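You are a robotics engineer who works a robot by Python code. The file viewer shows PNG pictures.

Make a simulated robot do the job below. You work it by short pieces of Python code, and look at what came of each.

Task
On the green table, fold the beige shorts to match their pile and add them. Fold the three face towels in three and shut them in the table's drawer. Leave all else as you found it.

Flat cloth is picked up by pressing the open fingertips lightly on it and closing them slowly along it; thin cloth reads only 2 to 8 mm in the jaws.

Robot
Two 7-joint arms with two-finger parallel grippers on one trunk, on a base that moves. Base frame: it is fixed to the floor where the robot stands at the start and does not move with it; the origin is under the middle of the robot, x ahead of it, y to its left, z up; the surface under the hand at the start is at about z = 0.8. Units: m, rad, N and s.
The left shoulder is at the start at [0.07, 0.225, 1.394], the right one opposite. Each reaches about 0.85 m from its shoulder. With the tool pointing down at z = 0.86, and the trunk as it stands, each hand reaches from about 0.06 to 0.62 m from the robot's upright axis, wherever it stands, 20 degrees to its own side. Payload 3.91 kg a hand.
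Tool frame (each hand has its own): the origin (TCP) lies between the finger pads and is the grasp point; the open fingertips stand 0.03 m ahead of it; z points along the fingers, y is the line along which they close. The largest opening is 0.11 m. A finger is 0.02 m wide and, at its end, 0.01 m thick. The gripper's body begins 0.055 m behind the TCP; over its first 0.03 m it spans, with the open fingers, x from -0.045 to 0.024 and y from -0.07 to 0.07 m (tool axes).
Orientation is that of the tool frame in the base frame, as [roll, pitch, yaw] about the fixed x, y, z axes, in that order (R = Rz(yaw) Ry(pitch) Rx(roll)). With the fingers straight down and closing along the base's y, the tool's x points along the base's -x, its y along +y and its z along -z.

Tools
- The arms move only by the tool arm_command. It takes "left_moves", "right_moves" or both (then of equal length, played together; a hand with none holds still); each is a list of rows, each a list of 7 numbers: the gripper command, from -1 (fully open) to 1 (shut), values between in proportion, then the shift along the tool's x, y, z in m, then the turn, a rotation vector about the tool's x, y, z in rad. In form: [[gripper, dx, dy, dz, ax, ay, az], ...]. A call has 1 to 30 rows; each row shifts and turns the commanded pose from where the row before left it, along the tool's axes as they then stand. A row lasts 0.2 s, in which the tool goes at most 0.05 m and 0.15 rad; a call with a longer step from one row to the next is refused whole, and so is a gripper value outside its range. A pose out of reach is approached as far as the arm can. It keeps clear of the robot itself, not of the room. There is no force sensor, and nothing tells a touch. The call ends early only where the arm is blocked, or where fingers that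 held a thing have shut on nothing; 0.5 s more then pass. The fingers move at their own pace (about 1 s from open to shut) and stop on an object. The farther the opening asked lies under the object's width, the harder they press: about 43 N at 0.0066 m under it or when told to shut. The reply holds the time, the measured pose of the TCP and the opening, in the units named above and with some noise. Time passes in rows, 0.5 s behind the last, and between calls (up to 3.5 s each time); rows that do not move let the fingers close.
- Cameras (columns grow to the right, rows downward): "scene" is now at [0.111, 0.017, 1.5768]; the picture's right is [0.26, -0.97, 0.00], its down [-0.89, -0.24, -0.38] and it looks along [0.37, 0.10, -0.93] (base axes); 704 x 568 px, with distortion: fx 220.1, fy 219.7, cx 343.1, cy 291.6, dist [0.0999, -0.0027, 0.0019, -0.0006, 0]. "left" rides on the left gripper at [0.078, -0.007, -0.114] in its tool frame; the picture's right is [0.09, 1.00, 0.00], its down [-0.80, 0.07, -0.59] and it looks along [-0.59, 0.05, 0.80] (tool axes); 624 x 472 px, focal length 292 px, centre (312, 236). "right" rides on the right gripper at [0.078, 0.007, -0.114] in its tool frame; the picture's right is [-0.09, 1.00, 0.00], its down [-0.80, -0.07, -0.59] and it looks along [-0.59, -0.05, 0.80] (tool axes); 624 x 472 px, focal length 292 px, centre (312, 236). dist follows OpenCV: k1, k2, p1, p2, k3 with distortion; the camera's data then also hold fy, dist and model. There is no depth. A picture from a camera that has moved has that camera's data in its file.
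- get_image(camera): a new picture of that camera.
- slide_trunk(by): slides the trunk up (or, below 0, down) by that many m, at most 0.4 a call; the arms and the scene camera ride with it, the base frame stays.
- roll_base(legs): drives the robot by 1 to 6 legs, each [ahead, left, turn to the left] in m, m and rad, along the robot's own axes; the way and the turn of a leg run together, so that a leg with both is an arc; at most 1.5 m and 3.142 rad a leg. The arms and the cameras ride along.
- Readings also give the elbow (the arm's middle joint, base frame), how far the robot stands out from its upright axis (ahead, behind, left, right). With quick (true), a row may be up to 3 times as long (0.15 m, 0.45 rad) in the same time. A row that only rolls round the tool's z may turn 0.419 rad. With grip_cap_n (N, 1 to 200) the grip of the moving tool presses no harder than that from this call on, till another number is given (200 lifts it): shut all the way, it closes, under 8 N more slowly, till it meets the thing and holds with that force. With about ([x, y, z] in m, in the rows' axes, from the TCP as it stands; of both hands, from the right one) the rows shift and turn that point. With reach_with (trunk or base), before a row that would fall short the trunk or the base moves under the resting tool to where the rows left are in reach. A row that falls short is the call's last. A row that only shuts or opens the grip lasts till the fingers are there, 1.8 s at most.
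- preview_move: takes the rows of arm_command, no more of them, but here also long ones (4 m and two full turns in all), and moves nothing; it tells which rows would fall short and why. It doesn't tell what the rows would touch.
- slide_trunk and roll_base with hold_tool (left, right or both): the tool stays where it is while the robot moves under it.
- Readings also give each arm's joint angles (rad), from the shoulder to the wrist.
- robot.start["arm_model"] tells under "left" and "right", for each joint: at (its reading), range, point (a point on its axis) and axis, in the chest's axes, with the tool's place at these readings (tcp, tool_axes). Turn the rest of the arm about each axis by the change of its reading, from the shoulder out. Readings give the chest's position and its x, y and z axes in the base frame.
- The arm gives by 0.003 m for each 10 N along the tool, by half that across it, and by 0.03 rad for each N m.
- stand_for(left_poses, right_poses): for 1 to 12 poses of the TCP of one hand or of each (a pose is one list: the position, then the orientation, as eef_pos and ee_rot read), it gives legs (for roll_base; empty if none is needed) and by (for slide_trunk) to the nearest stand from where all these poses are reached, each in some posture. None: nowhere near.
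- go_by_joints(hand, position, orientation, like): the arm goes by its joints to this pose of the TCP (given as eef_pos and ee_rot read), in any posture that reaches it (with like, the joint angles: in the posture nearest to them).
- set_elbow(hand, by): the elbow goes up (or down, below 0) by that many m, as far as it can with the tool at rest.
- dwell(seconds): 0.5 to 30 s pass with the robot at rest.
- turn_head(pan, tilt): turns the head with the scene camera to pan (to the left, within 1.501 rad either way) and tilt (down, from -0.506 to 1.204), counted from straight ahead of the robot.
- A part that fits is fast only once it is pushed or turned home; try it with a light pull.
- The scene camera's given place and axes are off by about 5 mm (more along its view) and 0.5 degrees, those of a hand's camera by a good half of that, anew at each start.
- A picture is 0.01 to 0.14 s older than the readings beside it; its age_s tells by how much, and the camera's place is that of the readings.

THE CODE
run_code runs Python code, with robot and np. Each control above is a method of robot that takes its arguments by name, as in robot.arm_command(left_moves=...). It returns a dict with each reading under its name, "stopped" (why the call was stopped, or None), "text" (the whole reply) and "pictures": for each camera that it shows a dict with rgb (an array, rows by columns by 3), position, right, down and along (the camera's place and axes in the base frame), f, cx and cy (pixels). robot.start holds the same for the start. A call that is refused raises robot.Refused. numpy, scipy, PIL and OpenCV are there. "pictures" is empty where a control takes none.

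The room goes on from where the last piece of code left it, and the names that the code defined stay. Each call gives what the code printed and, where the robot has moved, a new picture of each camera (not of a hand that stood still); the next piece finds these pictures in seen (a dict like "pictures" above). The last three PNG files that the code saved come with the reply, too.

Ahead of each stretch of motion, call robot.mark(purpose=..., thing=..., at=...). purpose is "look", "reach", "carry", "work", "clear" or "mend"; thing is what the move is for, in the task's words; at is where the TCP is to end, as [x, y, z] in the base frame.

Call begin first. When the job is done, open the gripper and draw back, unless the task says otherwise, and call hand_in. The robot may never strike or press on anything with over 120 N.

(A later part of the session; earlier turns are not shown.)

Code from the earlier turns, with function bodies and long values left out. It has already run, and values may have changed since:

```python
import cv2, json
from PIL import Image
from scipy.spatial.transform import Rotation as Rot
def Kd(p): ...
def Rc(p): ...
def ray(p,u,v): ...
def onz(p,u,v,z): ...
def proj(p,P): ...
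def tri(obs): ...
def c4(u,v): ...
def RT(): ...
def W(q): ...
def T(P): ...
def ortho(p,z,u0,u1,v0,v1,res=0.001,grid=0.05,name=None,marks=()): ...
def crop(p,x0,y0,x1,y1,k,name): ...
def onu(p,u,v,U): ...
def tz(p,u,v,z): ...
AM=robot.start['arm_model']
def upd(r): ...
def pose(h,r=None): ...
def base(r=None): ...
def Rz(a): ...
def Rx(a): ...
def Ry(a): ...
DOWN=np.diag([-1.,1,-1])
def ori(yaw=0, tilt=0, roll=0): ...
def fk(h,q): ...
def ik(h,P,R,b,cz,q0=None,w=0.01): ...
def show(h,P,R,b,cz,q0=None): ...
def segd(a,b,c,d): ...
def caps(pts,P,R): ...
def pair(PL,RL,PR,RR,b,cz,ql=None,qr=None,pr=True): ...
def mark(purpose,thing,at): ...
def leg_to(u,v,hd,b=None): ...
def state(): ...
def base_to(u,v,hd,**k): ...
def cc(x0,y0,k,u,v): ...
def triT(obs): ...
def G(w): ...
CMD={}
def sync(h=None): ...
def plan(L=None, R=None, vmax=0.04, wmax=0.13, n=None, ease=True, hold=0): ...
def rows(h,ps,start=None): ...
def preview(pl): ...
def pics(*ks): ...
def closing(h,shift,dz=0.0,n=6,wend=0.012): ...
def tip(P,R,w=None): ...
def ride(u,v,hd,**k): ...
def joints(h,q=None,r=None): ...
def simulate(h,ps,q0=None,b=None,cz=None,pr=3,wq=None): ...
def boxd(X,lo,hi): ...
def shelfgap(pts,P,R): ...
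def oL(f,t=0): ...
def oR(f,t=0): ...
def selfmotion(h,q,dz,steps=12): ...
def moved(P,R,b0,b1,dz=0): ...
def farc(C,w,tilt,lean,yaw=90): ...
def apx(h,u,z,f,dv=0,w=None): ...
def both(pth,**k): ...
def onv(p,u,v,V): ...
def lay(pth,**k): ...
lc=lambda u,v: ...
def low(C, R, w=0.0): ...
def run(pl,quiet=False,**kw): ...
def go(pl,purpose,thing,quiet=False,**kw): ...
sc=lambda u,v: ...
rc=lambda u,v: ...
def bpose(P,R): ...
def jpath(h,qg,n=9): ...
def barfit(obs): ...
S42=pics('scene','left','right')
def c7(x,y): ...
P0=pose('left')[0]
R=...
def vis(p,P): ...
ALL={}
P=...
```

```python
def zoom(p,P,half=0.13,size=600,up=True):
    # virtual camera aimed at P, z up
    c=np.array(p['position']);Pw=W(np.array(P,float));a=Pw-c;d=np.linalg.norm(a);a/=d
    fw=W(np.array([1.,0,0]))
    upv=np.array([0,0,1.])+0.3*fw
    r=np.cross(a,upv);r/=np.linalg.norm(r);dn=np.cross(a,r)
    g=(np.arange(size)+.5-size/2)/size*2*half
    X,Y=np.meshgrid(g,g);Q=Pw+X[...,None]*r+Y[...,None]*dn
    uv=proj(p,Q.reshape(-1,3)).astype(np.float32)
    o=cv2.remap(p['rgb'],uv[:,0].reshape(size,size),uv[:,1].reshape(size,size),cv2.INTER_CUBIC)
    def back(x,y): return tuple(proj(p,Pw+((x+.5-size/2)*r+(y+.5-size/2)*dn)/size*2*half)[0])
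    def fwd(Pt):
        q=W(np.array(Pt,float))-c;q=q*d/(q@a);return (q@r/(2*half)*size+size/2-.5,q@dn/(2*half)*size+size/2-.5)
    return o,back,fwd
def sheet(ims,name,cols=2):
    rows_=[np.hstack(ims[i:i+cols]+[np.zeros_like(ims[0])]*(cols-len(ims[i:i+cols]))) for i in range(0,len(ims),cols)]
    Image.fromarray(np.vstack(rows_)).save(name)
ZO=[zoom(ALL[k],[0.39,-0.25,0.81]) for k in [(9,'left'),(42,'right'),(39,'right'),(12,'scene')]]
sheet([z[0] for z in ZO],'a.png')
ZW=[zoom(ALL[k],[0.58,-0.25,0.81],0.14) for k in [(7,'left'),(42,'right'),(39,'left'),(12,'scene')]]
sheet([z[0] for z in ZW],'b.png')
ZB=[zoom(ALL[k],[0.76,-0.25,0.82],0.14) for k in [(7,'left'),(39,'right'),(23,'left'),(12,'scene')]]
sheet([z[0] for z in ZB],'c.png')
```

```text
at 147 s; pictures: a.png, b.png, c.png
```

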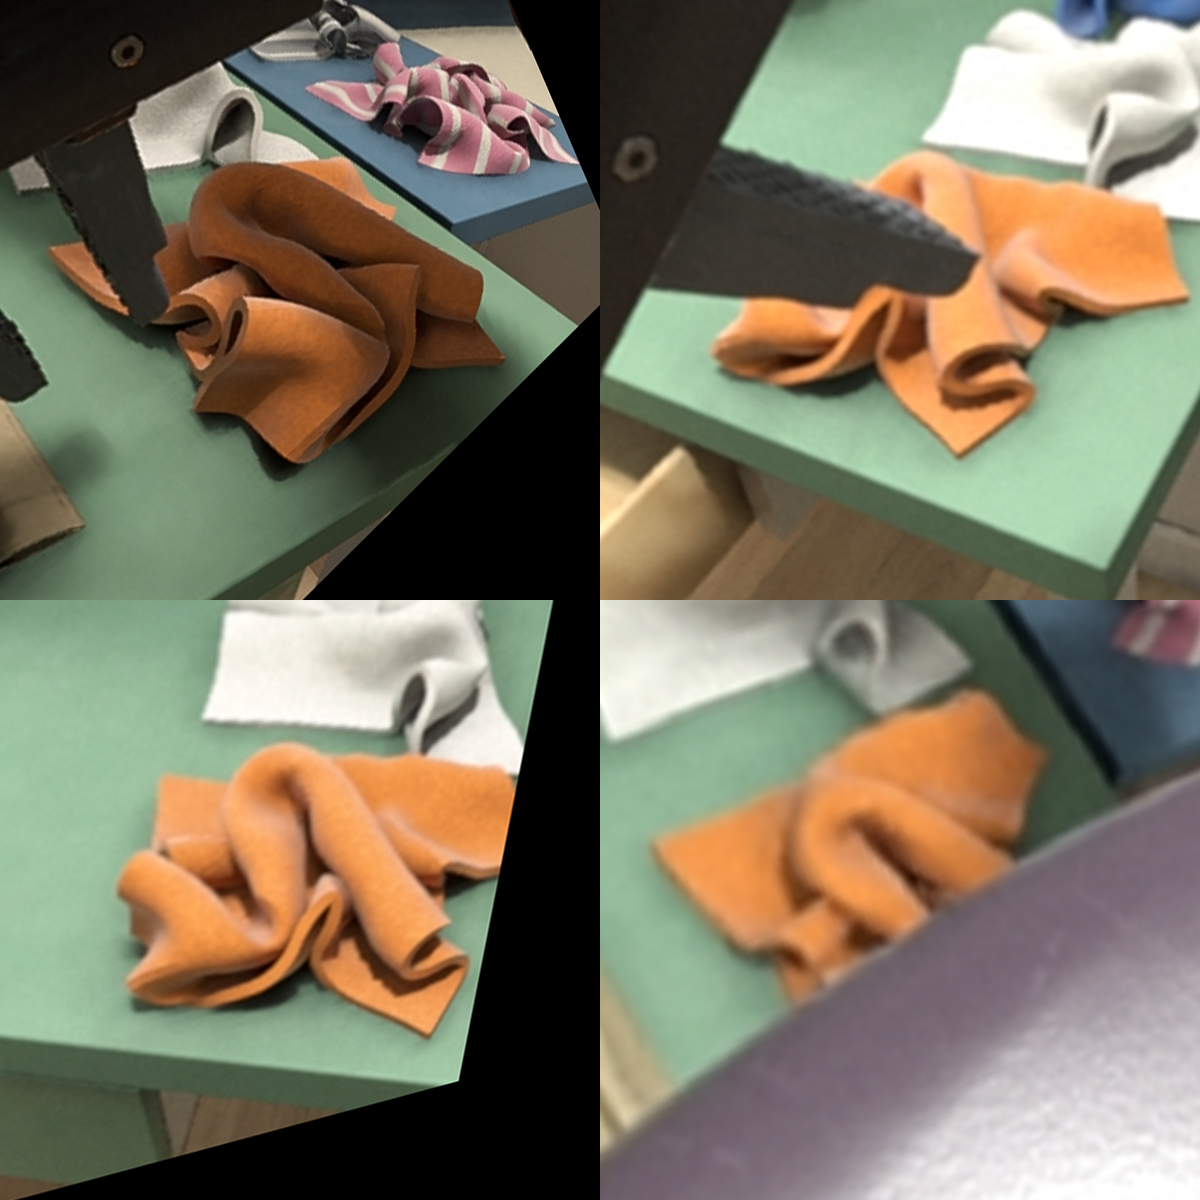

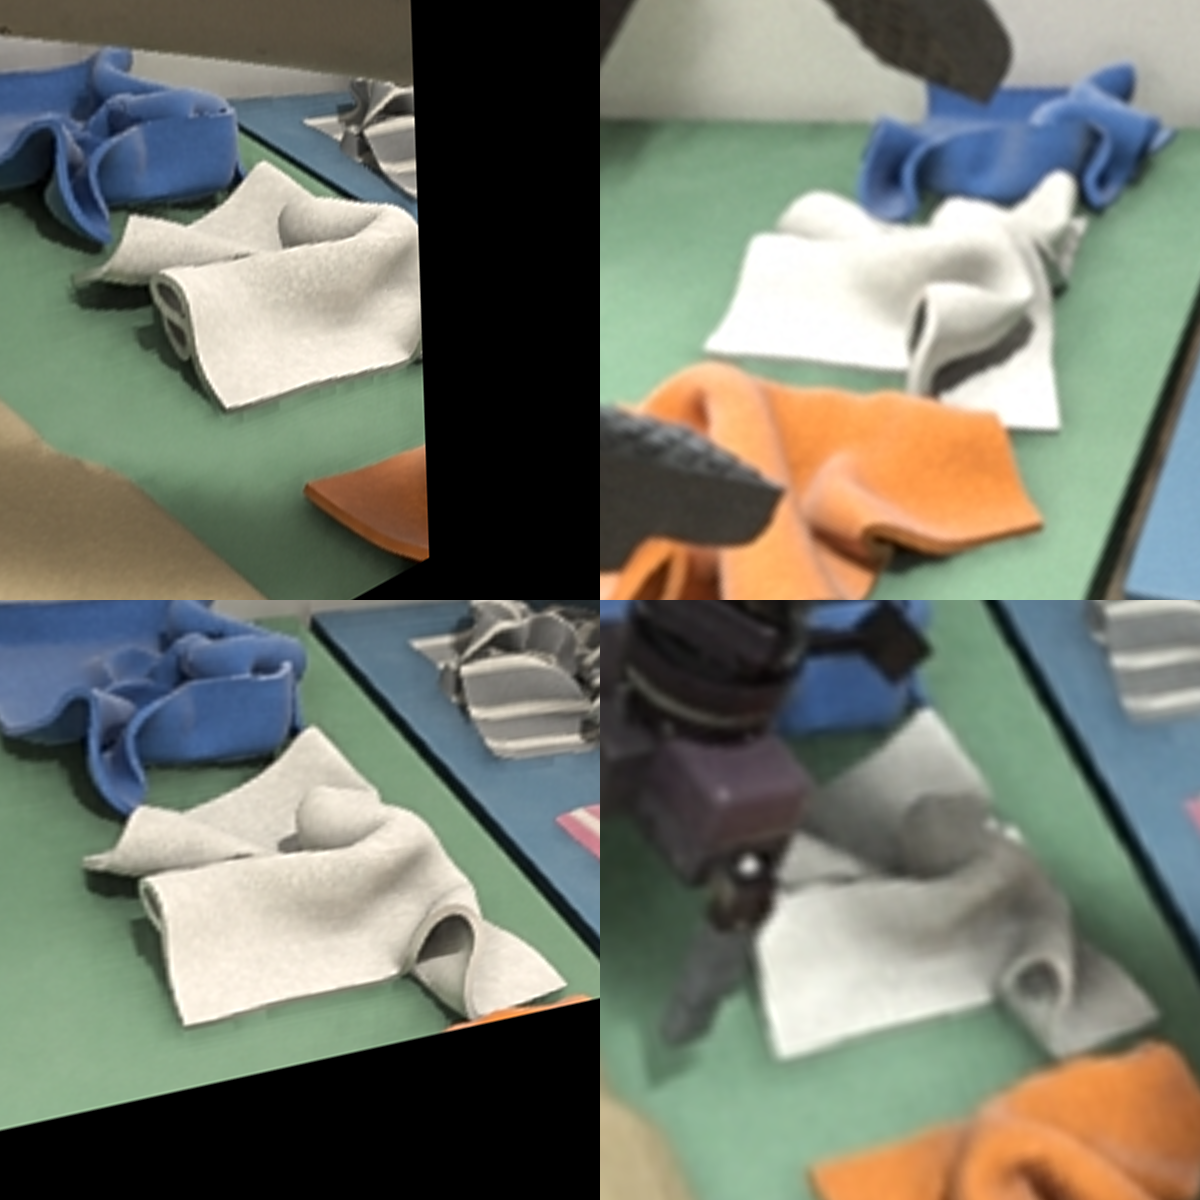

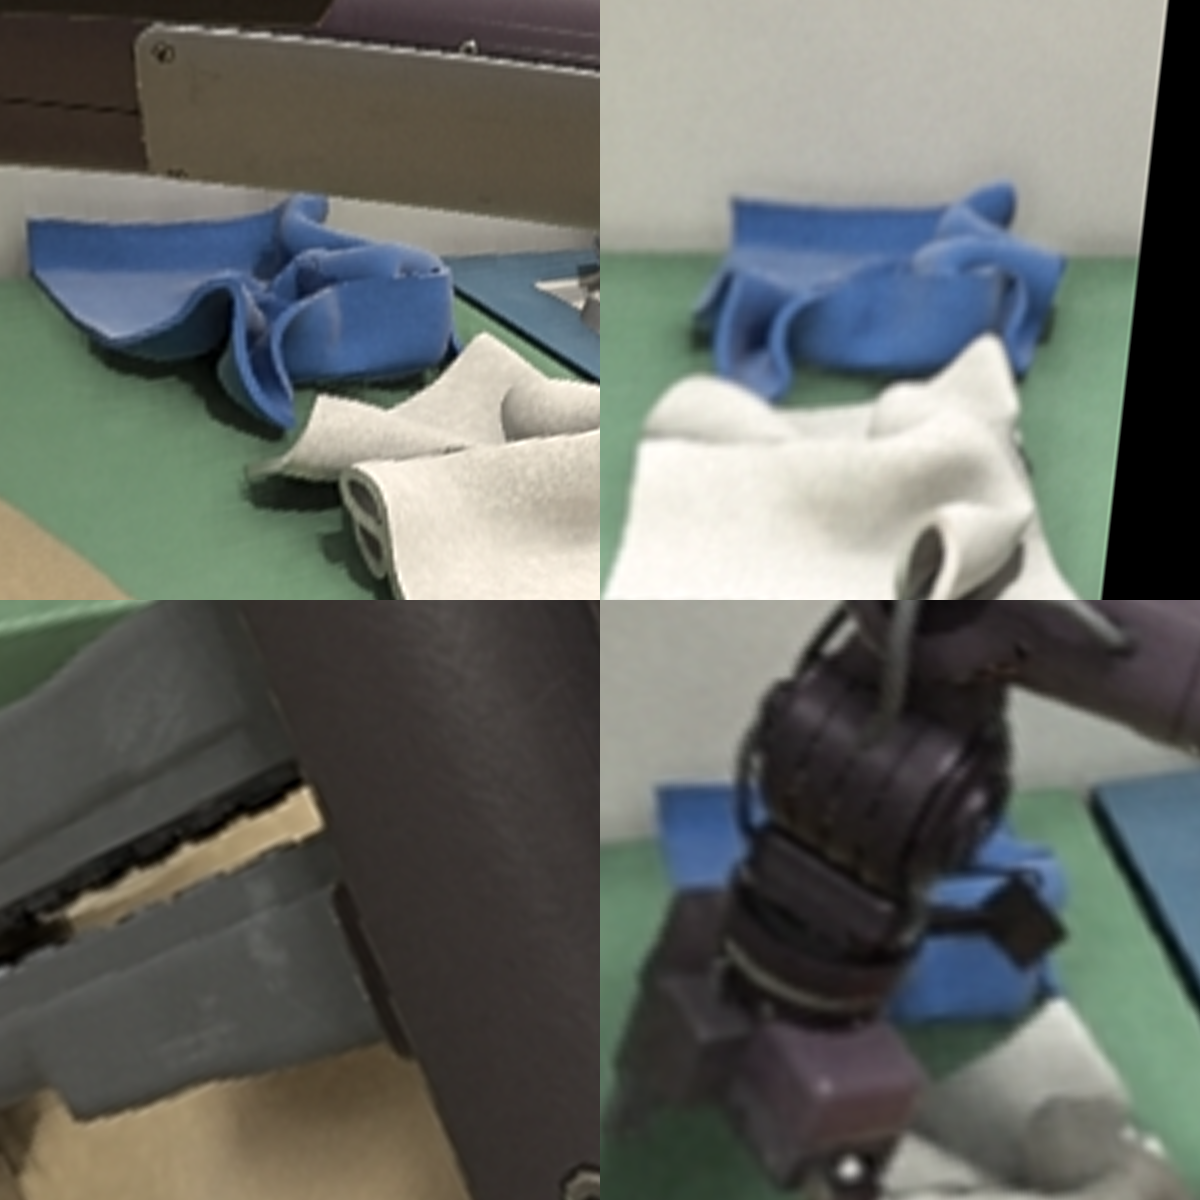

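```python
KO=[(9,'left'),(42,'right'),(39,'right'),(12,'scene')]
def zt(Z,K,obs):
    L=[]
    for (x,y) in obs:
        i=int(x//600)+2*int(y//600);L.append((ALL[K[i]],*Z[i][1](x%600,y%600)))
    X,e=triT(L);return X.round(4),np.round(e,4)
print('C',zt(ZO,KO,[(504,360),(960,457),(430,1035)]))
print('D',zt(ZO,KO,[(295,462),(713,355),(128,990)]))
print('pleat top',zt(ZO,KO,[(417,265),(885,288),(328,885)]))
print('A',zt(ZO,KO,[(50,247),(160,777),(653,845)]))
print('B',zt(ZO,KO,[(396,210),(1188,297),(1047,750)]))
print('kink',zt(ZO,KO,[(350,160),(1158,205),(980,690)]))
print('ridge',zt(ZO,KO,[(240,298),(125,865)]))
print('left low',zt(ZO,KO,[(195,408),(133,935)]))
o1=ortho(ALL[(42,'right')],0.805,0.28,0.52,-0.39,-0.13,res=0.0004,grid=0.02)
o2=ortho(ALL[(9,'left')],0.805,0.28,0.52,-0.39,-0.13,res=0.0004,grid=0.02)
o3=ortho(ALL[(39,'right')],0.805,0.28,0.52,-0.39,-0.13,res=0.0004,grid=0.02)
o4=ortho(S42['scene'],0.805,0.28,0.52,-0.39,-0.13,res=0.0004,grid=0.02)
sheet([o1,o2,o3,o4],'a.png')
Image.fromarray(zoom(ALL[(9,'left')],[0.335,-0.22,0.81],0.06,1000)[0]).save('b.png')
```

```text
C (array([ 0.3255, -0.3153,  0.8042]), array([0.0019, 0.0021, 0.0026]))
D (array([ 0.3238, -0.1965,  0.8138]), array([0.0023, 0.0028, 0.0032]))
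pleat top (array([ 0.3559, -0.2717,  0.848 ]), array([0.0018, 0.0021, 0.0034]))
A (array([ 0.4564, -0.1662,  0.8164]), array([0.0011, 0.0032, 0.0036]))
B (array([ 0.4372, -0.3568,  0.8035]), array([0.0004, 0.0041, 0.0044]))
kink (array([ 0.4646, -0.3338,  0.8264]), array([0.0027, 0.0041, 0.0045]))
ridge (array([ 0.3535, -0.1908,  0.8575]), array([0.0017, 0.0017]))
left low (array([ 0.3606, -0.1829,  0.8075]), array([0.0007, 0.0007]))
at 147 s; pictures: a.png, b.png
```

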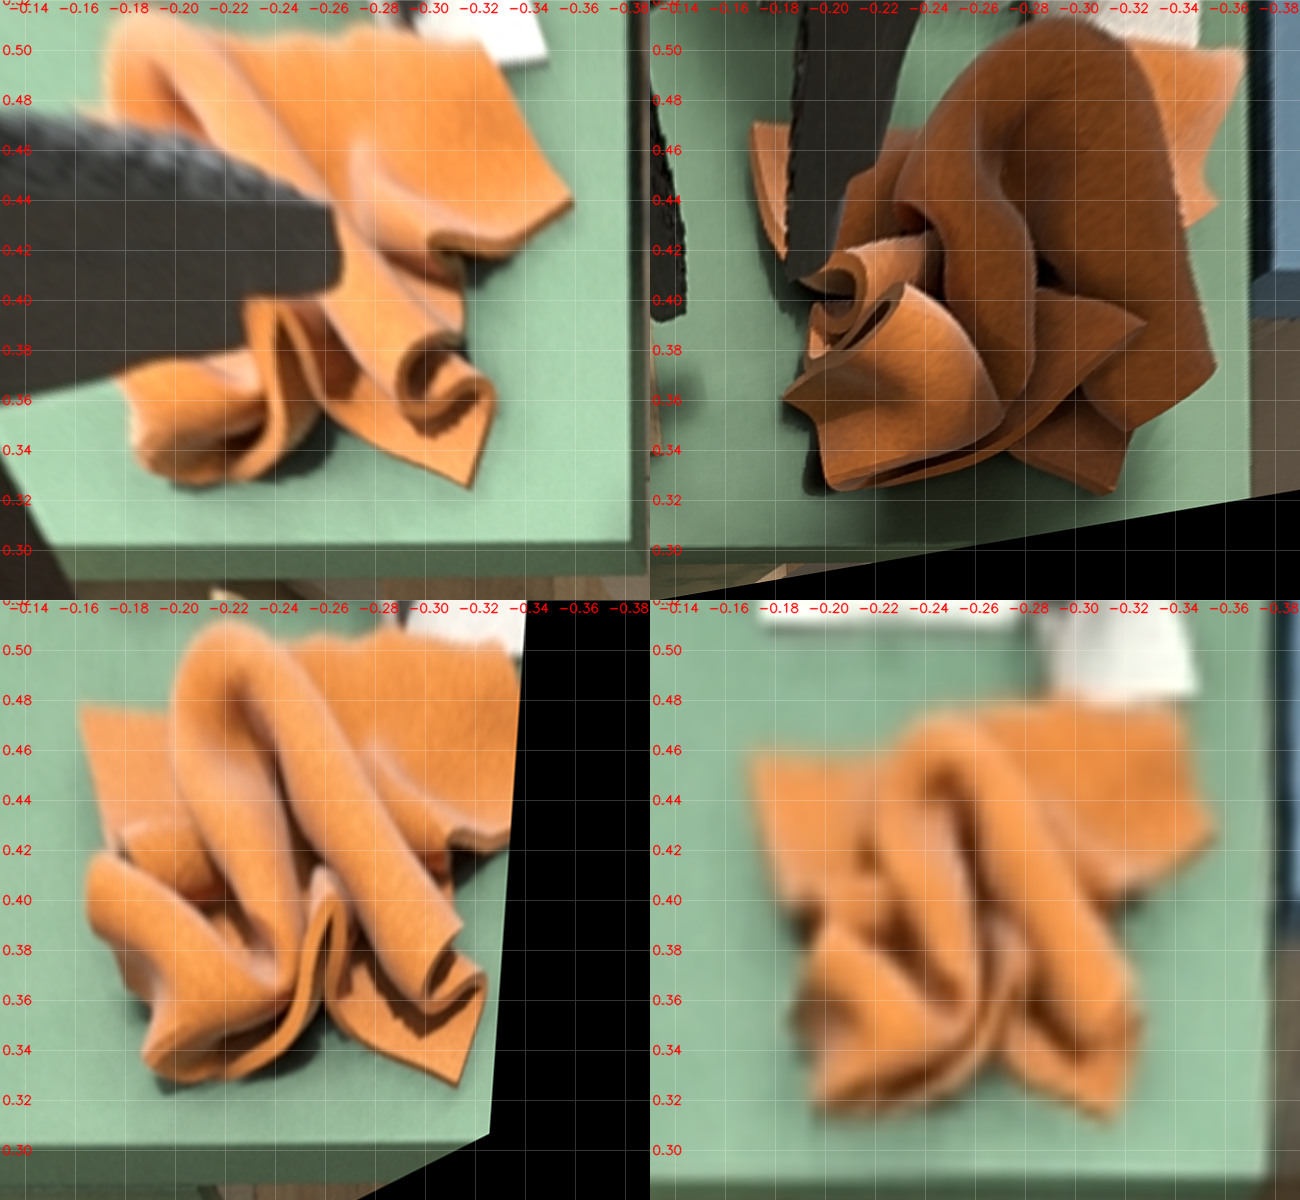

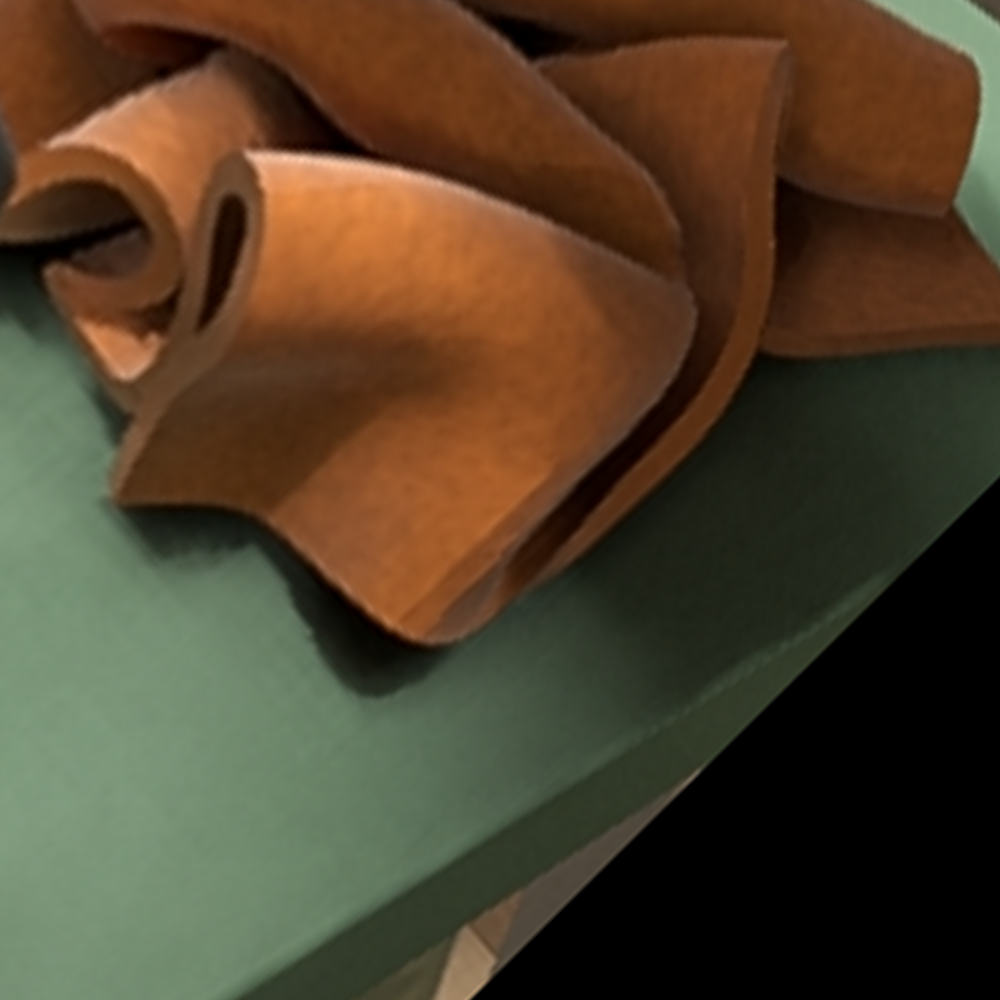

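```python
def chk(h,kf,b,cz,q0=None):
    P,R,w=kf
    q0=q0 if q0 is not None else ([0.3,0.3,-0.1,1.2,0,-0.6,0] if h=='left' else [0.3,0.3,-0.1,1.2,0,-0.6,0])
    q,e,ea,pts=ik(h,P,R,np.array([b[0],b[1],np.radians(b[2])]),cz,q0,w=0.01)
    return 'e %.3f %.2f q %s elb %s'%(e,ea,q.round(2),pts[3].round(2))
print(AM['left']['range'],AM['left']['at'],AM['right']['at'])
for b in [(-0.24,-0.2,0),(-0.24,-0.24,0)]:
  for cz in (1.33,1.25,1.18):
    for t in (25,35):
        print(b,cz,t,'L',chk('left',tip([0.445,-0.18,0.8],ori(0,t)),b,cz),'\n                      R',chk('right',tip([0.44,-0.345,0.8],ori(0,t)),b,cz))
print(T(S42['scene']['position']))
```

```text
[[-1.15192, 2.96706], [-0.40143, 2.56563], [-2.56563, 2.56563], [0.03491, 2.51327], [-1.46608, 1.46608], [-2.00713, 2.00713], [-3.00197, 3.00197]] [0.04171, 0.01152, 0.50056, 1.72002, -0.04677, -1.76174, -0.45623] [0.06929, 0.09739, -0.68452, 1.53589, -1.22278, -1.44478, 1.90311]
(-0.24, -0.2, 0) 1.33 25 L e 0.000 0.00 q [ 0.75 -0.28 -0.33  0.44  0.22 -0.83  0.25] elb [ 0.04 -0.06  1.14] 
                      R e 0.000 0.00 q [ 0.53 -0.06 -0.18  0.86  0.07 -0.96  0.12] elb [ 0.   -0.4   1.08]
(-0.24, -0.2, 0) 1.33 35 L e 0.000 0.00 q [ 0.58 -0.26 -0.37  0.64  0.33 -0.69  0.16] elb [ 0.01 -0.06  1.1 ] 
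                      R e 0.000 0.00 q [ 0.41 -0.04 -0.21  0.98  0.12 -0.79  0.11] elb [-0.03 -0.4   1.06]
(-0.24, -0.2, 0) 1.25 25 L e 0.000 0.00 q [ 0.65 -0.22 -0.41  0.86  0.26 -1.13  0.21] elb [ 0.02 -0.04  1.03] 
                      R e 0.000 0.00 q [ 0.5  -0.04 -0.19  1.14  0.08 -1.2   0.12] elb [-0.01 -0.41  1.  ]
(-0.24, -0.2, 0) 1.25 35 L e 0.000 0.00 q [ 0.52 -0.19 -0.47  1.    0.37 -0.97  0.15] elb [-0.01 -0.04  1.01] 
                      R e 0.000 0.00 q [ 0.38 -0.01 -0.23  1.26  0.12 -1.03  0.12] elb [-0.04 -0.41  0.98]
(-0.24, -0.2, 0) 1.18 25 L e 0.000 0.00 q [ 0.66 -0.18 -0.45  1.06  0.24 -1.33  0.25] elb [ 0.03 -0.03  0.96] 
                      R e 0.000 0.00 q [ 0.52 -0.03 -0.19  1.29  0.07 -1.39  0.12] elb [-0.   -0.41  0.93]
(-0.24, -0.2, 0) 1.18 35 L e 0.000 0.00 q [ 0.56 -0.12 -0.54  1.19  0.36 -1.19  0.21] elb [ 0.   -0.02  0.94] 
                      R e 0.000 0.00 q [ 0.41  0.01 -0.24  1.42  0.11 -1.22  0.13] elb [-0.03 -0.42  0.91]
(-0.24, -0.24, 0) 1.33 25 L e 0.000 0.00 q [ 0.66 -0.2  -0.29  0.62  0.2  -0.89  0.18] elb [ 0.03 -0.08  1.11] 
                      R e 0.000 0.00 q [ 0.56 -0.11 -0.24  0.8   0.14 -0.95  0.14] elb [ 0.01 -0.42  1.09]
(-0.24, -0.24, 0) 1.33 35 L e 0.000 0.00 q [ 0.52 -0.19 -0.33  0.78  0.28 -0.73  0.13] elb [-0.01 -0.07  1.08] 
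                      R e 0.000 0.00 q [ 0.44 -0.1  -0.27  0.93  0.2  -0.78  0.12] elb [-0.02 -0.43  1.07]
(-0.24, -0.24, 0) 1.25 25 L e 0.000 0.00 q [ 0.59 -0.15 -0.36  0.97  0.21 -1.16  0.18] elb [ 0.01 -0.06  1.02] 
                      R e 0.000 0.00 q [ 0.52 -0.08 -0.27  1.09  0.14 -1.2   0.15] elb [-0.   -0.43  1.  ]
(-0.24, -0.24, 0) 1.25 35 L e 0.000 0.00 q [ 0.47 -0.12 -0.41  1.1   0.31 -1.    0.14] elb [-0.02 -0.06  1.  ] 
                      R e 0.000 0.00 q [ 0.41 -0.05 -0.32  1.21  0.21 -1.02  0.13] elb [-0.03 -0.44  0.98]
(-0.24, -0.24, 0) 1.18 25 L e 0.000 0.00 q [ 0.62 -0.12 -0.38  1.14  0.19 -1.35  0.21] elb [ 0.02 -0.05  0.95] 
                      R e 0.000 0.00 q [ 0.55 -0.06 -0.29  1.25  0.13 -1.38  0.17] elb [ 0.01 -0.44  0.94]
(-0.24, -0.24, 0) 1.18 35 L e 0.000 0.00 q [ 0.51 -0.07 -0.47  1.27  0.29 -1.2   0.19] elb [-0.01 -0.04  0.93] 
                      R e 0.000 0.00 q [ 0.44 -0.01 -0.35  1.38  0.2  -1.22  0.16] elb [-0.02 -0.45  0.92]
[-0.1975 -0.1571  1.5143]
at 147 s; pictures: none, as the robot has not moved
```

```python
sync('left');P,R,w=CMD['left'];CMD['left'][2]=0.0
# note: the arm's aim is 1 cm behind its measured place
CMD['left'][0]=np.array([-0.070,0.0636,0.7315]);CMD['left'][1]=oL(60);R=oL(60)
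sh=np.array([0.071,-0.043,0])
RA=ori(0,32)
HL=tip(np.array([0.425,-0.175,0.875])-sh,RA,0.05);HR=tip(np.array([0.41,-0.35,0.875])-sh,RA,0.05)
P1=np.array([-0.061,0.0625,0.7317])
pl0={'left':[(P1,R,0.035),(P1,R,0.035),(P1,R,0.035)]}
CMDsave=[CMD['left'][0].copy(),R,0.0]
CMD['left']=[P1,R,0.035]
Pr,Rr,_=CMD['right']
pl=plan(L=[(P1-0.05*R[:,2],R,0.035),(np.array([-0.095,0.055,0.84]),slerpR(R,RA,0.1) if 'slerpR' in globals() else R,0.04),(np.array([0.13,-0.03,0.93]),Rot.from_rotvec(Rot.from_matrix(RA@R.T).as_rotvec()*0.6).as_matrix()@R,0.05),HL],
        R=[(Pr,Rr,0.06),(Pr,Rr,0.06),((Pr+HR[0])/2+[0,0,0.01],Rot.from_rotvec(Rot.from_matrix(RA@Rr.T).as_rotvec()*0.55).as_matrix()@Rr,0.055),HR],vmax=0.045,wmax=0.14)
CMD['left']=CMDsave
pl={'left':pl0['left']+pl['left'],'right':[(Pr,Rr,0.06)]*3+pl['right']}
preview(pl);o=simulate('left',pl['left']);o=simulate('right',pl['right'])
```

```text
20 rows: every row is in reach
0 [-0.06  0.06  0.73] q [-0.64  0.46 -0.68  1.47  0.74  0.17 -1.03] e 0.000 0.00 elb [-0.39  0.19  1.1 ] j5 [-0.28  0.06  0.87] j6 [-0.23  0.06  0.83] shelf gap 0.687
3 [-0.08  0.06  0.74] q [-0.69  0.47 -0.69  1.5   0.78  0.2  -1.04] e 0.000 0.00 elb [-0.4   0.2   1.11] j5 [-0.31  0.06  0.88] j6 [-0.25  0.06  0.83] shelf gap 0.703
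6 [-0.08  0.05  0.86] q [-0.91  0.65 -0.69  2.01  0.88  0.02 -1.2 ] e 0.000 0.00 elb [-0.42  0.24  1.17] j5 [-0.31  0.05  0.99] j6 [-0.25  0.05  0.95] shelf gap 0.651
9 [0.01 0.02 0.91] q [-0.74  0.45 -0.63  2.2   0.83 -0.4  -1.14] e 0.000 0.00 elb [-0.41  0.19  1.12] j5 [-0.22 -0.    1.04] j6 [-0.14  0.    1.02] shelf gap 0.550
12 [ 0.1  -0.02  0.93] q [-0.43  0.11 -0.57  2.1   0.88 -0.75 -1.09] e 0.000 0.00 elb [-0.35  0.09  1.05] j5 [-0.11 -0.06  1.06] j6 [-0.04 -0.04  1.06] shelf gap 0.459
15 [ 0.21 -0.07  0.93] q [-0.02 -0.23 -0.43  1.7   0.92 -0.92 -0.92] e 0.000 0.00 elb [-0.23 -0.    1.04] j5 [ 0.03 -0.12  1.08] j6 [ 0.1  -0.08  1.08] shelf gap 0.356
18 [ 0.32 -0.12  0.9 ] q [ 0.4  -0.38 -0.22  1.12  0.71 -0.9  -0.45] e 0.000 0.00 elb [-0.11 -0.05  1.08] j5 [ 0.15 -0.15  1.07] j6 [ 0.22 -0.13  1.06] shelf gap 0.263
19 [ 0.34 -0.13  0.9 ] q [ 0.46 -0.38 -0.2   1.02  0.66 -0.89 -0.36] e 0.000 0.00 elb [-0.1  -0.05  1.09] j5 [ 0.17 -0.15  1.07] j6 [ 0.24 -0.13  1.06] shelf gap 0.254
0 [ 0.25 -0.39  1.  ] q [-0.05  0.33 -0.11  1.95 -0.21 -0.98 -0.72] e 0.000 0.00 elb [-0.24 -0.48  1.05] j5 [ 0.04 -0.42  1.11] j6 [ 0.1  -0.39  1.12] shelf gap 0.433
3 [ 0.25 -0.39  1.  ] q [-0.05  0.33 -0.11  1.95 -0.21 -0.98 -0.72] e 0.000 0.00 elb [-0.24 -0.48  1.05] j5 [ 0.04 -0.42  1.11] j6 [ 0.1  -0.39  1.12] shelf gap 0.433
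6 [ 0.25 -0.39  1.  ] q [-0.05  0.33 -0.12  1.95 -0.19 -0.99 -0.71] e 0.000 0.00 elb [-0.23 -0.47  1.05] j5 [ 0.04 -0.42  1.11] j6 [ 0.11 -0.39  1.12] shelf gap 0.432
9 [ 0.27 -0.37  0.98] q [ 0.03  0.24 -0.19  1.86 -0.02 -1.07 -0.62] e 0.000 0.00 elb [-0.21 -0.45  1.04] j5 [ 0.06 -0.38  1.1 ] j6 [ 0.13 -0.37  1.12] shelf gap 0.416
12 [ 0.28 -0.35  0.97] q [ 0.11  0.15 -0.23  1.74  0.13 -1.13 -0.5 ] e 0.000 0.00 elb [-0.19 -0.42  1.04] j5 [ 0.08 -0.35  1.09] j6 [ 0.16 -0.35  1.11] shelf gap 0.397
15 [ 0.3  -0.33  0.94] q [ 0.2   0.02 -0.22  1.57  0.26 -1.13 -0.35] e 0.000 0.00 elb [-0.16 -0.38  1.04] j5 [ 0.11 -0.32  1.08] j6 [ 0.19 -0.32  1.09] shelf gap 0.365
18 [ 0.32 -0.31  0.9 ] q [ 0.29 -0.11 -0.15  1.36  0.32 -1.08 -0.22] e 0.000 0.00 elb [-0.14 -0.34  1.05] j5 [ 0.14 -0.3   1.06] j6 [ 0.22 -0.31  1.07] shelf gap 0.335
19 [ 0.32 -0.31  0.9 ] q [ 0.3  -0.13 -0.13  1.33  0.33 -1.07 -0.2 ] e 0.000 0.00 elb [-0.13 -0.34  1.05] j5 [ 0.15 -0.29  1.06] j6 [ 0.22 -0.31  1.06] shelf gap 0.332
at 147 s; pictures: scene
```

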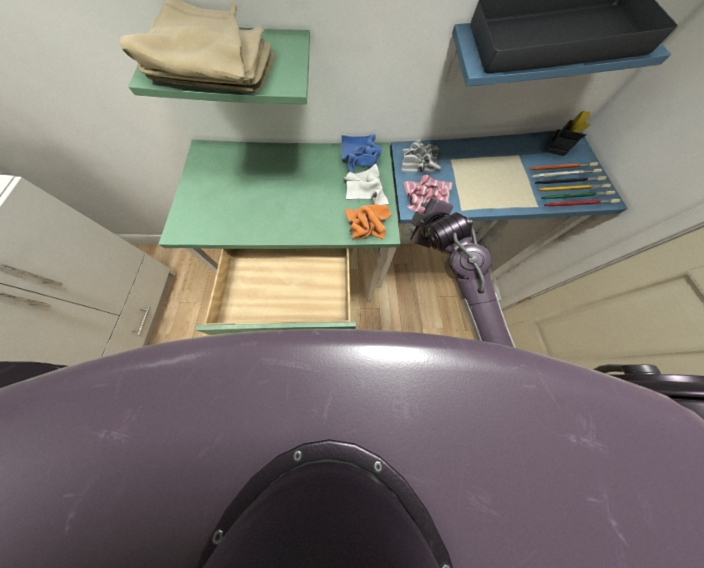

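```python
def sl(A,B,f): return Rot.from_rotvec(Rot.from_matrix(B@A.T).as_rotvec()*f).as_matrix()@A
sh=np.array([0.071,-0.073,0])
HL=tip(np.array([0.425,-0.175,0.875])-sh,RA,0.05);HR=tip(np.array([0.41,-0.35,0.875])-sh,RA,0.05)
CMD['left']=[P1,R,0.035]
pl=plan(L=[(P1-0.05*R[:,2],R,0.035),(np.array([-0.09,0.055,0.84]),sl(R,RA,0.08),0.04),(np.array([0.13,-0.01,0.92]),sl(R,RA,0.6),0.05),HL],
        R=[(Pr,Rr,0.06),(Pr,Rr,0.06),((Pr+HR[0])/2+[0,0,0.01],sl(Rr,RA,0.55),0.055),HR],vmax=0.045,wmax=0.14)
CMD['left']=CMDsave
pl={'left':pl0['left']+pl['left'],'right':[(Pr,Rr,0.06)]*3+pl['right']}
go(pl,'reach','orange face towel',hand='left')
mark('reach','orange face towel',HL[0]+sh)
ride(-0.24,-0.23,0)
S43=pics()
for k,n in (('left','a.png'),('right','b.png')):
    Image.fromarray(S43[k]['rgb'][::-1,::-1][150:]).resize((1248,644),Image.LANCZOS).save(n)
```

```text
19 rows: every row is in reach
left at [ 0.3396 -0.1028  0.8997] dev [ 0.0015 -0.0008 -0.0007] ang 0.004 w 0.0486 q [ 0.42 -0.15 -0.39  1.16  0.39 -1.05  0.03] elb [-0.1   0.02  1.07]
right at [ 0.3248 -0.275   0.8996] dev [ 0.0017  0.002  -0.0008] ang 0.005 w 0.0506 q [ 0.32 -0.15 -0.22  1.31  0.39 -1.06 -0.18] elb [-0.13 -0.33  1.06]
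t 155.7 stopped None base [-0.238 -0.23 ] -0.1 chest z 1.3319
  left [ 0.4109 -0.1745  0.8994] zax [ 0.53  0.   -0.85] yax [-0.  1.  0.] w 0.0486 q [ 0.43 -0.1  -0.44  1.17  0.31 -1.07  0.15] elb [-0.03 -0.04  1.07]
  right [ 0.3968 -0.3469  0.8997] zax [ 0.53  0.01 -0.85] yax [-0.01  1.    0.  ] w 0.0506 q [ 0.32 -0.1  -0.26  1.32  0.31 -1.08 -0.06] elb [-0.06 -0.42  1.06]
at 156 s; pictures: scene, right, left, a.png, b.png
```

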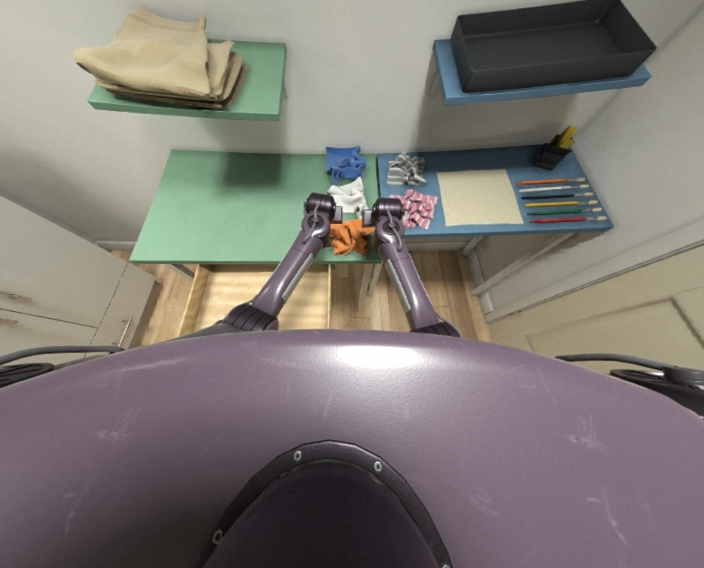

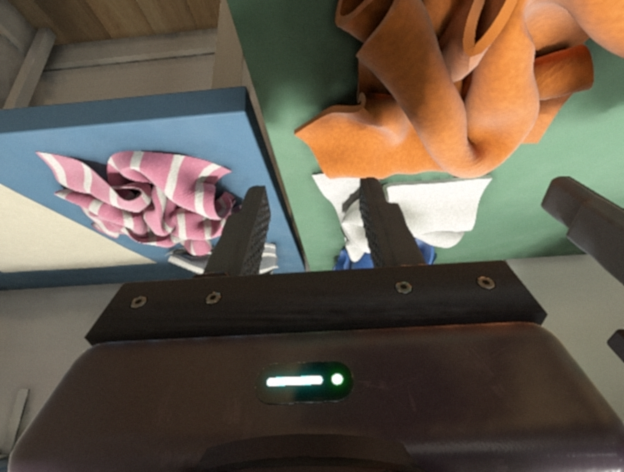

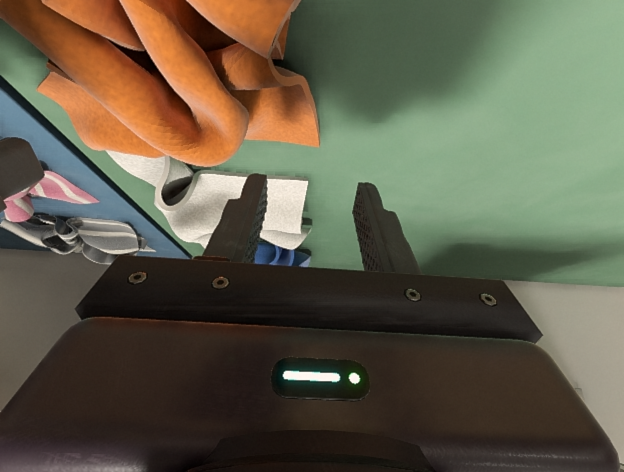

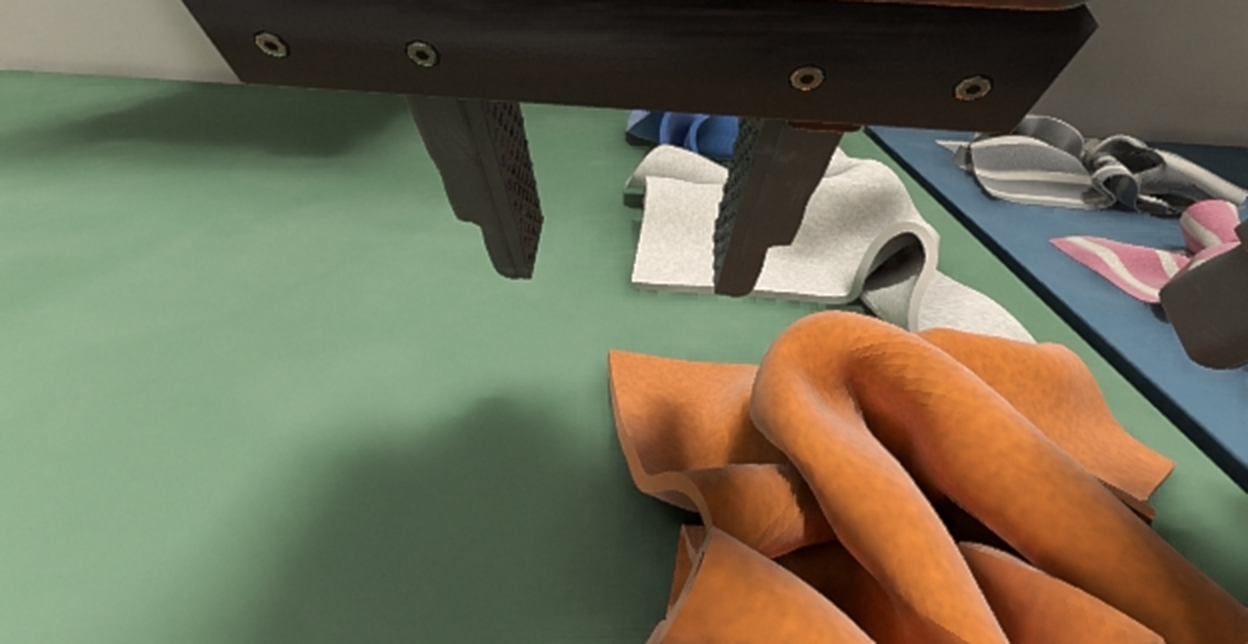

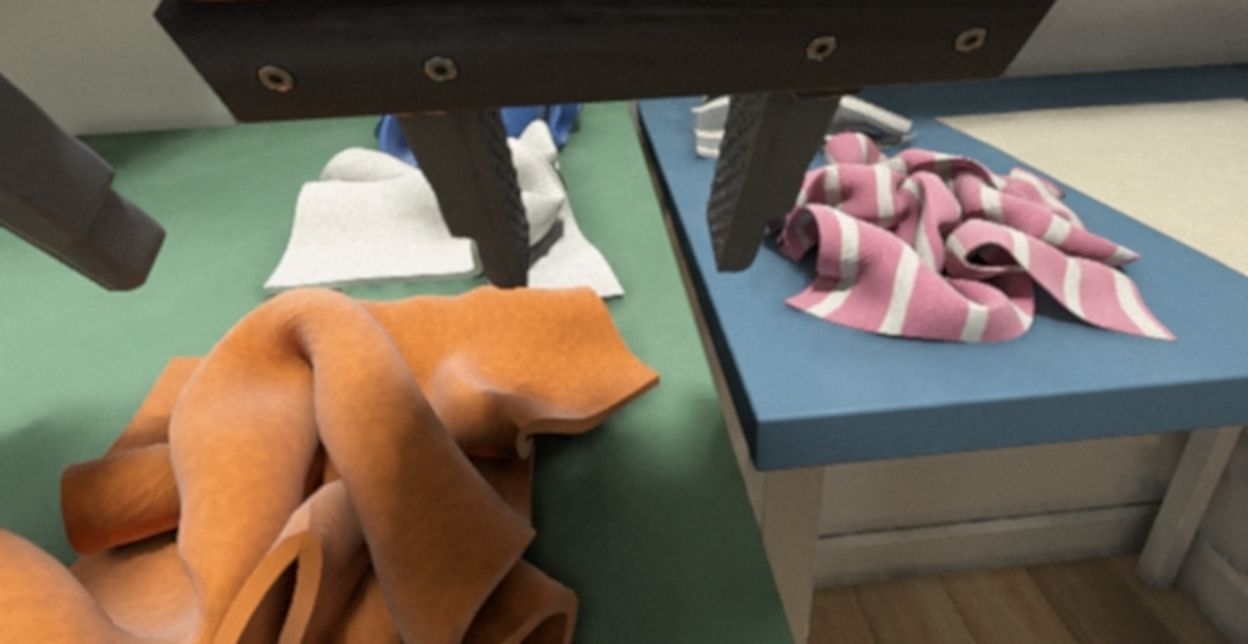

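```python
def fl(x,y,k=2,y0=150): # pixel in the flipped, enlarged hand picture -> raw pixel
    return (623-((x+.5)/k-.5),471-(y0+(y+.5)/k-.5))
def show(S,y0=150,y1=472):
    for k,n in (('left','a.png'),('right','b.png')):
        if k in S: Image.fromarray(S[k]['rgb'][::-1,::-1][y0:y1]).resize((1248,2*(y1-y0)),Image.LANCZOS).save(n)
def tr(*obs):
    X,e=triT(list(obs));return X.round(4),np.round(e,4)
L_,R_=S43['left'],S43['right']
print('B',tr((L_,*fl(1175,467)),(R_,*fl(660,378)),(ALL[KO[1]],*ZO[1][1](588,297))))
print('kink',tr((L_,*fl(1068,346)),(R_,*fl(592,289)),(ALL[KO[1]],*ZO[1][1](558,205))))
print('A',tr((L_,*fl(610,351)),(R_,*fl(172,357)),(ALL[KO[0]],*ZO[0][1](50,247))))
print('A low',tr((L_,*fl(640,478)),(R_,*fl(110,452))))
print('white NL',tr((L_,*fl(633,283)),(R_,*fl(264,287))))
print('white NR',tr((R_,*fl(623,294)),(ALL[(42,'right')],*ZW[1][1](460,428))))
print('blue table corner',tr((R_,*fl(757,422)),(S42['right'],693/2,162/2)))
Z1=[zoom(L_,[0.445,-0.18,0.81],0.06),zoom(R_,[0.445,-0.335,0.81],0.06),zoom(ALL[(7,'left')],[0.445,-0.18,0.81],0.06),zoom(L_,[0.445,-0.335,0.81],0.06)]
sheet([z[0] for z in Z1],'a.png')
```

```text
B (array([ 0.4416, -0.3586,  0.8035]), array([0.0014, 0.0009, 0.0007]))
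kink (array([ 0.4701, -0.3352,  0.8263]), array([0.0008, 0.0008, 0.0008]))
A (array([ 0.4668, -0.1699,  0.8096]), array([0.0014, 0.0025, 0.0012]))
A low (array([ 0.4142, -0.1841,  0.8118]), array([0.0047, 0.0047]))
white NL (array([ 0.5252, -0.1752,  0.8045]), array([0.002, 0.002]))
white NR (array([ 0.4983, -0.3492,  0.8047]), array([0.0002, 0.0002]))
blue table corner (array([ 0.4245, -0.3907,  0.796 ]), array([0.0006, 0.0006]))
at 156 s; pictures: a.png
```

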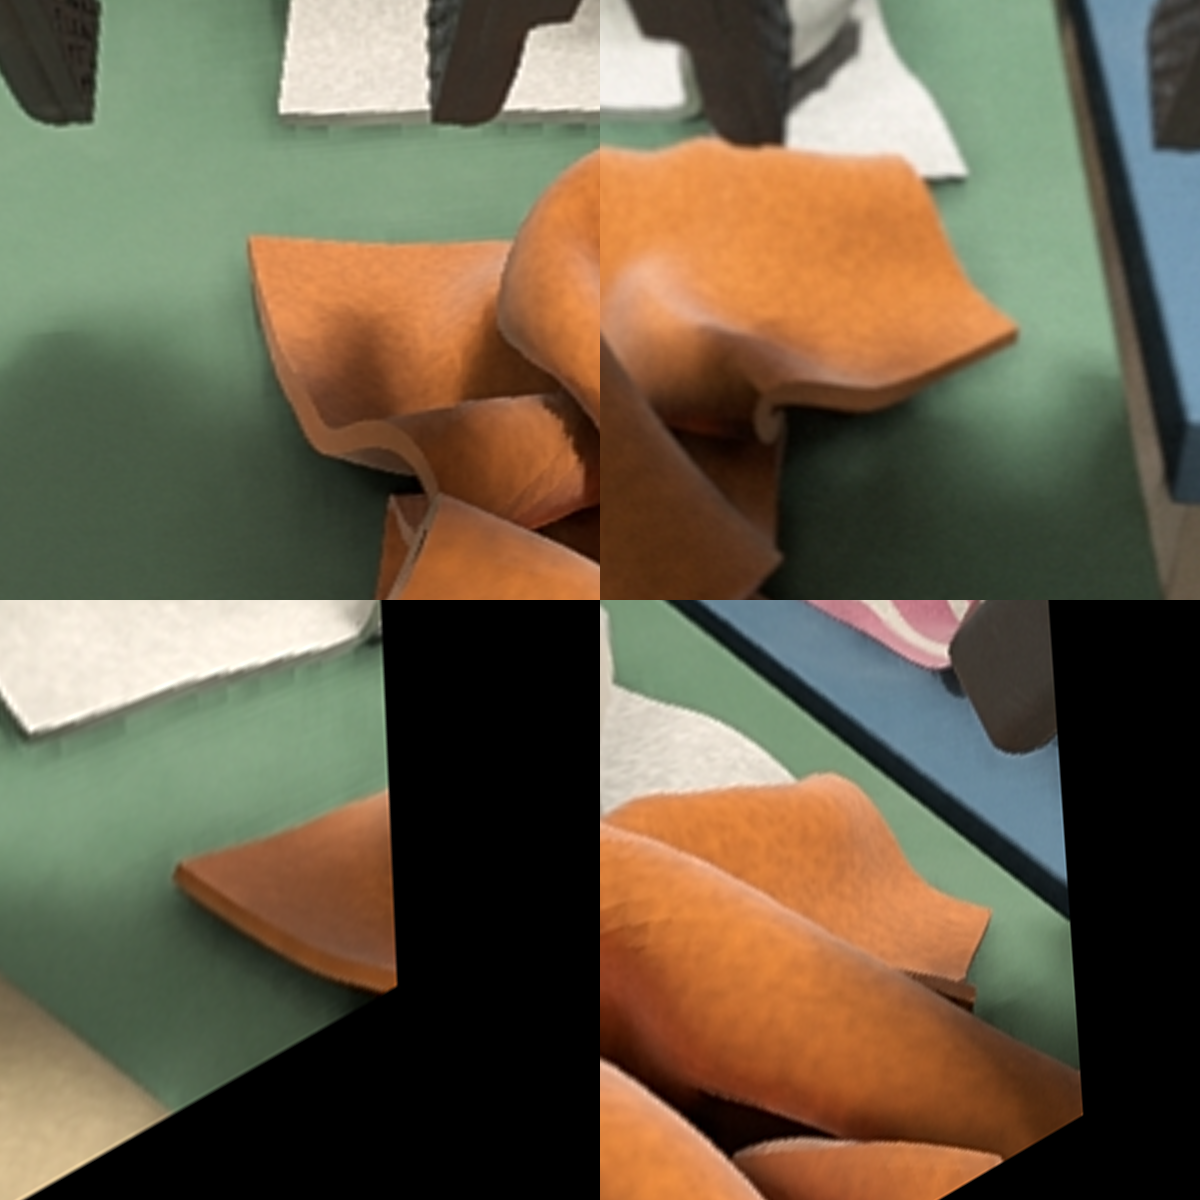

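```python
def pinchpose(C,yaw,tilt,side,w=0.04,out=0.012,z=0.800,roll=4,back=0.004):
    # C corner tip (u,v); side +1: the outer finger is on the tool's +y side
    R=Rz(yaw)@Rx(-side*roll)@Ry(-tilt)@DOWN
    d=side*(Rz(yaw)@np.array([0,1.,0]));f=Rz(yaw)@np.array([1.,0,0])
    c=np.array([C[0],C[1],z])+d*(out-w/2)-f*back
    P=c-R@np.array([0.01 if tilt>3 else 0,0,0.03]);P[2]+=abs(np.sin(np.radians(roll)))*w/2
    return (P,R,w),d
KL,dL=pinchpose([0.4668,-0.1699],-40,22,1);KR,dR=pinchpose([0.4416,-0.3586],-3,22,-1)
pl=plan(L=[(KL[0]+[-0.002,0.001,0.03],KL[1],0.04),KL],R=[(KR[0]+[-0.002,-0.001,0.03],KR[1],0.04),KR],vmax=0.025,wmax=0.14)
go(pl,'reach','orange face towel')
S44=pics('left','right');show(S44)
```

```text
8 rows: left hand would fall short: row 7, 8 (row 7: the arm is stretched; short by 0.009 m and 0.0 rad; the last pose is in reach with the trunk moved by -0.15 m; with reach_with the robot looks for a place from which the rows are in reach)
Traceback (most recent call last):
  File "code103", line 10, in <module>
    go(pl,'reach','orange face towel')
    ~~^^^^^^^^^^^^^^^^^^^^^^^^^^^^^^^^
  File "code75", line 17, in go
    if 'every row' not in pv['text']: raise RuntimeError('not in reach')
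                                      ^^^^^^^^^^^^^^^^^^^^^^^^^^^^^^^^^^
RuntimeError: not in reach
at 156 s; pictures: scene
```

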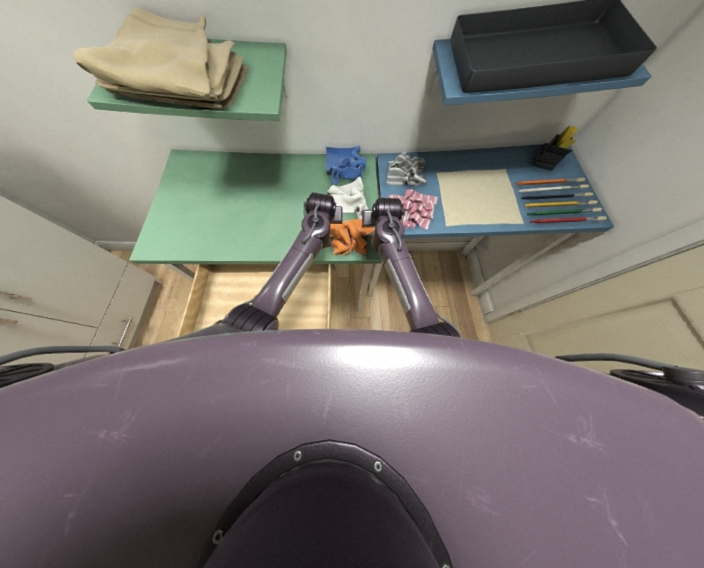

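```python
mark('reach','orange face towel',KR[0])
r=upd(robot.slide_trunk(by=-0.08,hold_tool='both'));sync();state()
pl=plan(L=[(KL[0]+[-0.002,0.001,0.03],KL[1],0.04),KL],R=[(KR[0]+[-0.002,-0.001,0.03],KR[1],0.04),KR],vmax=0.025,wmax=0.14)
go(pl,'reach','orange face towel')
S44=pics('left','right');show(S44)
```

```text
t 157.4 stopped None base [-0.238 -0.23 ] -0.1 chest z 1.2538
  left [ 0.4111 -0.1741  0.9005] zax [ 0.53  0.   -0.85] yax [-0.  1.  0.] w 0.0486 q [ 0.48 -0.06 -0.48  1.35  0.37 -1.29  0.12] elb [-0.02 -0.03  1.  ]
  right [ 0.3969 -0.3465  0.9007] zax [ 0.53  0.01 -0.85] yax [-0.01  1.    0.  ] w 0.0506 q [ 0.37 -0.05 -0.32  1.49  0.39 -1.3  -0.08] elb [-0.04 -0.43  0.98]
8 rows: every row is in reach
left at [ 0.4589 -0.1707  0.833 ] dev [ 0.0004 -0.0002  0.0001] ang 0.004 w 0.0397 q [ 0.8  -0.19  0.09  0.68 -0.24 -1.18 -0.4 ] elb [ 0.06 -0.06  1.06]
right at [ 0.4359 -0.3516  0.8328] dev [-0.0001  0.0009 -0.0001] ang 0.003 w 0.0405 q [ 0.56 -0.17 -0.11  1.04  0.29 -1.21 -0.06] elb [ 0.   -0.4   1.01]
at 159 s; pictures: scene, right, left, a.png, b.png
```

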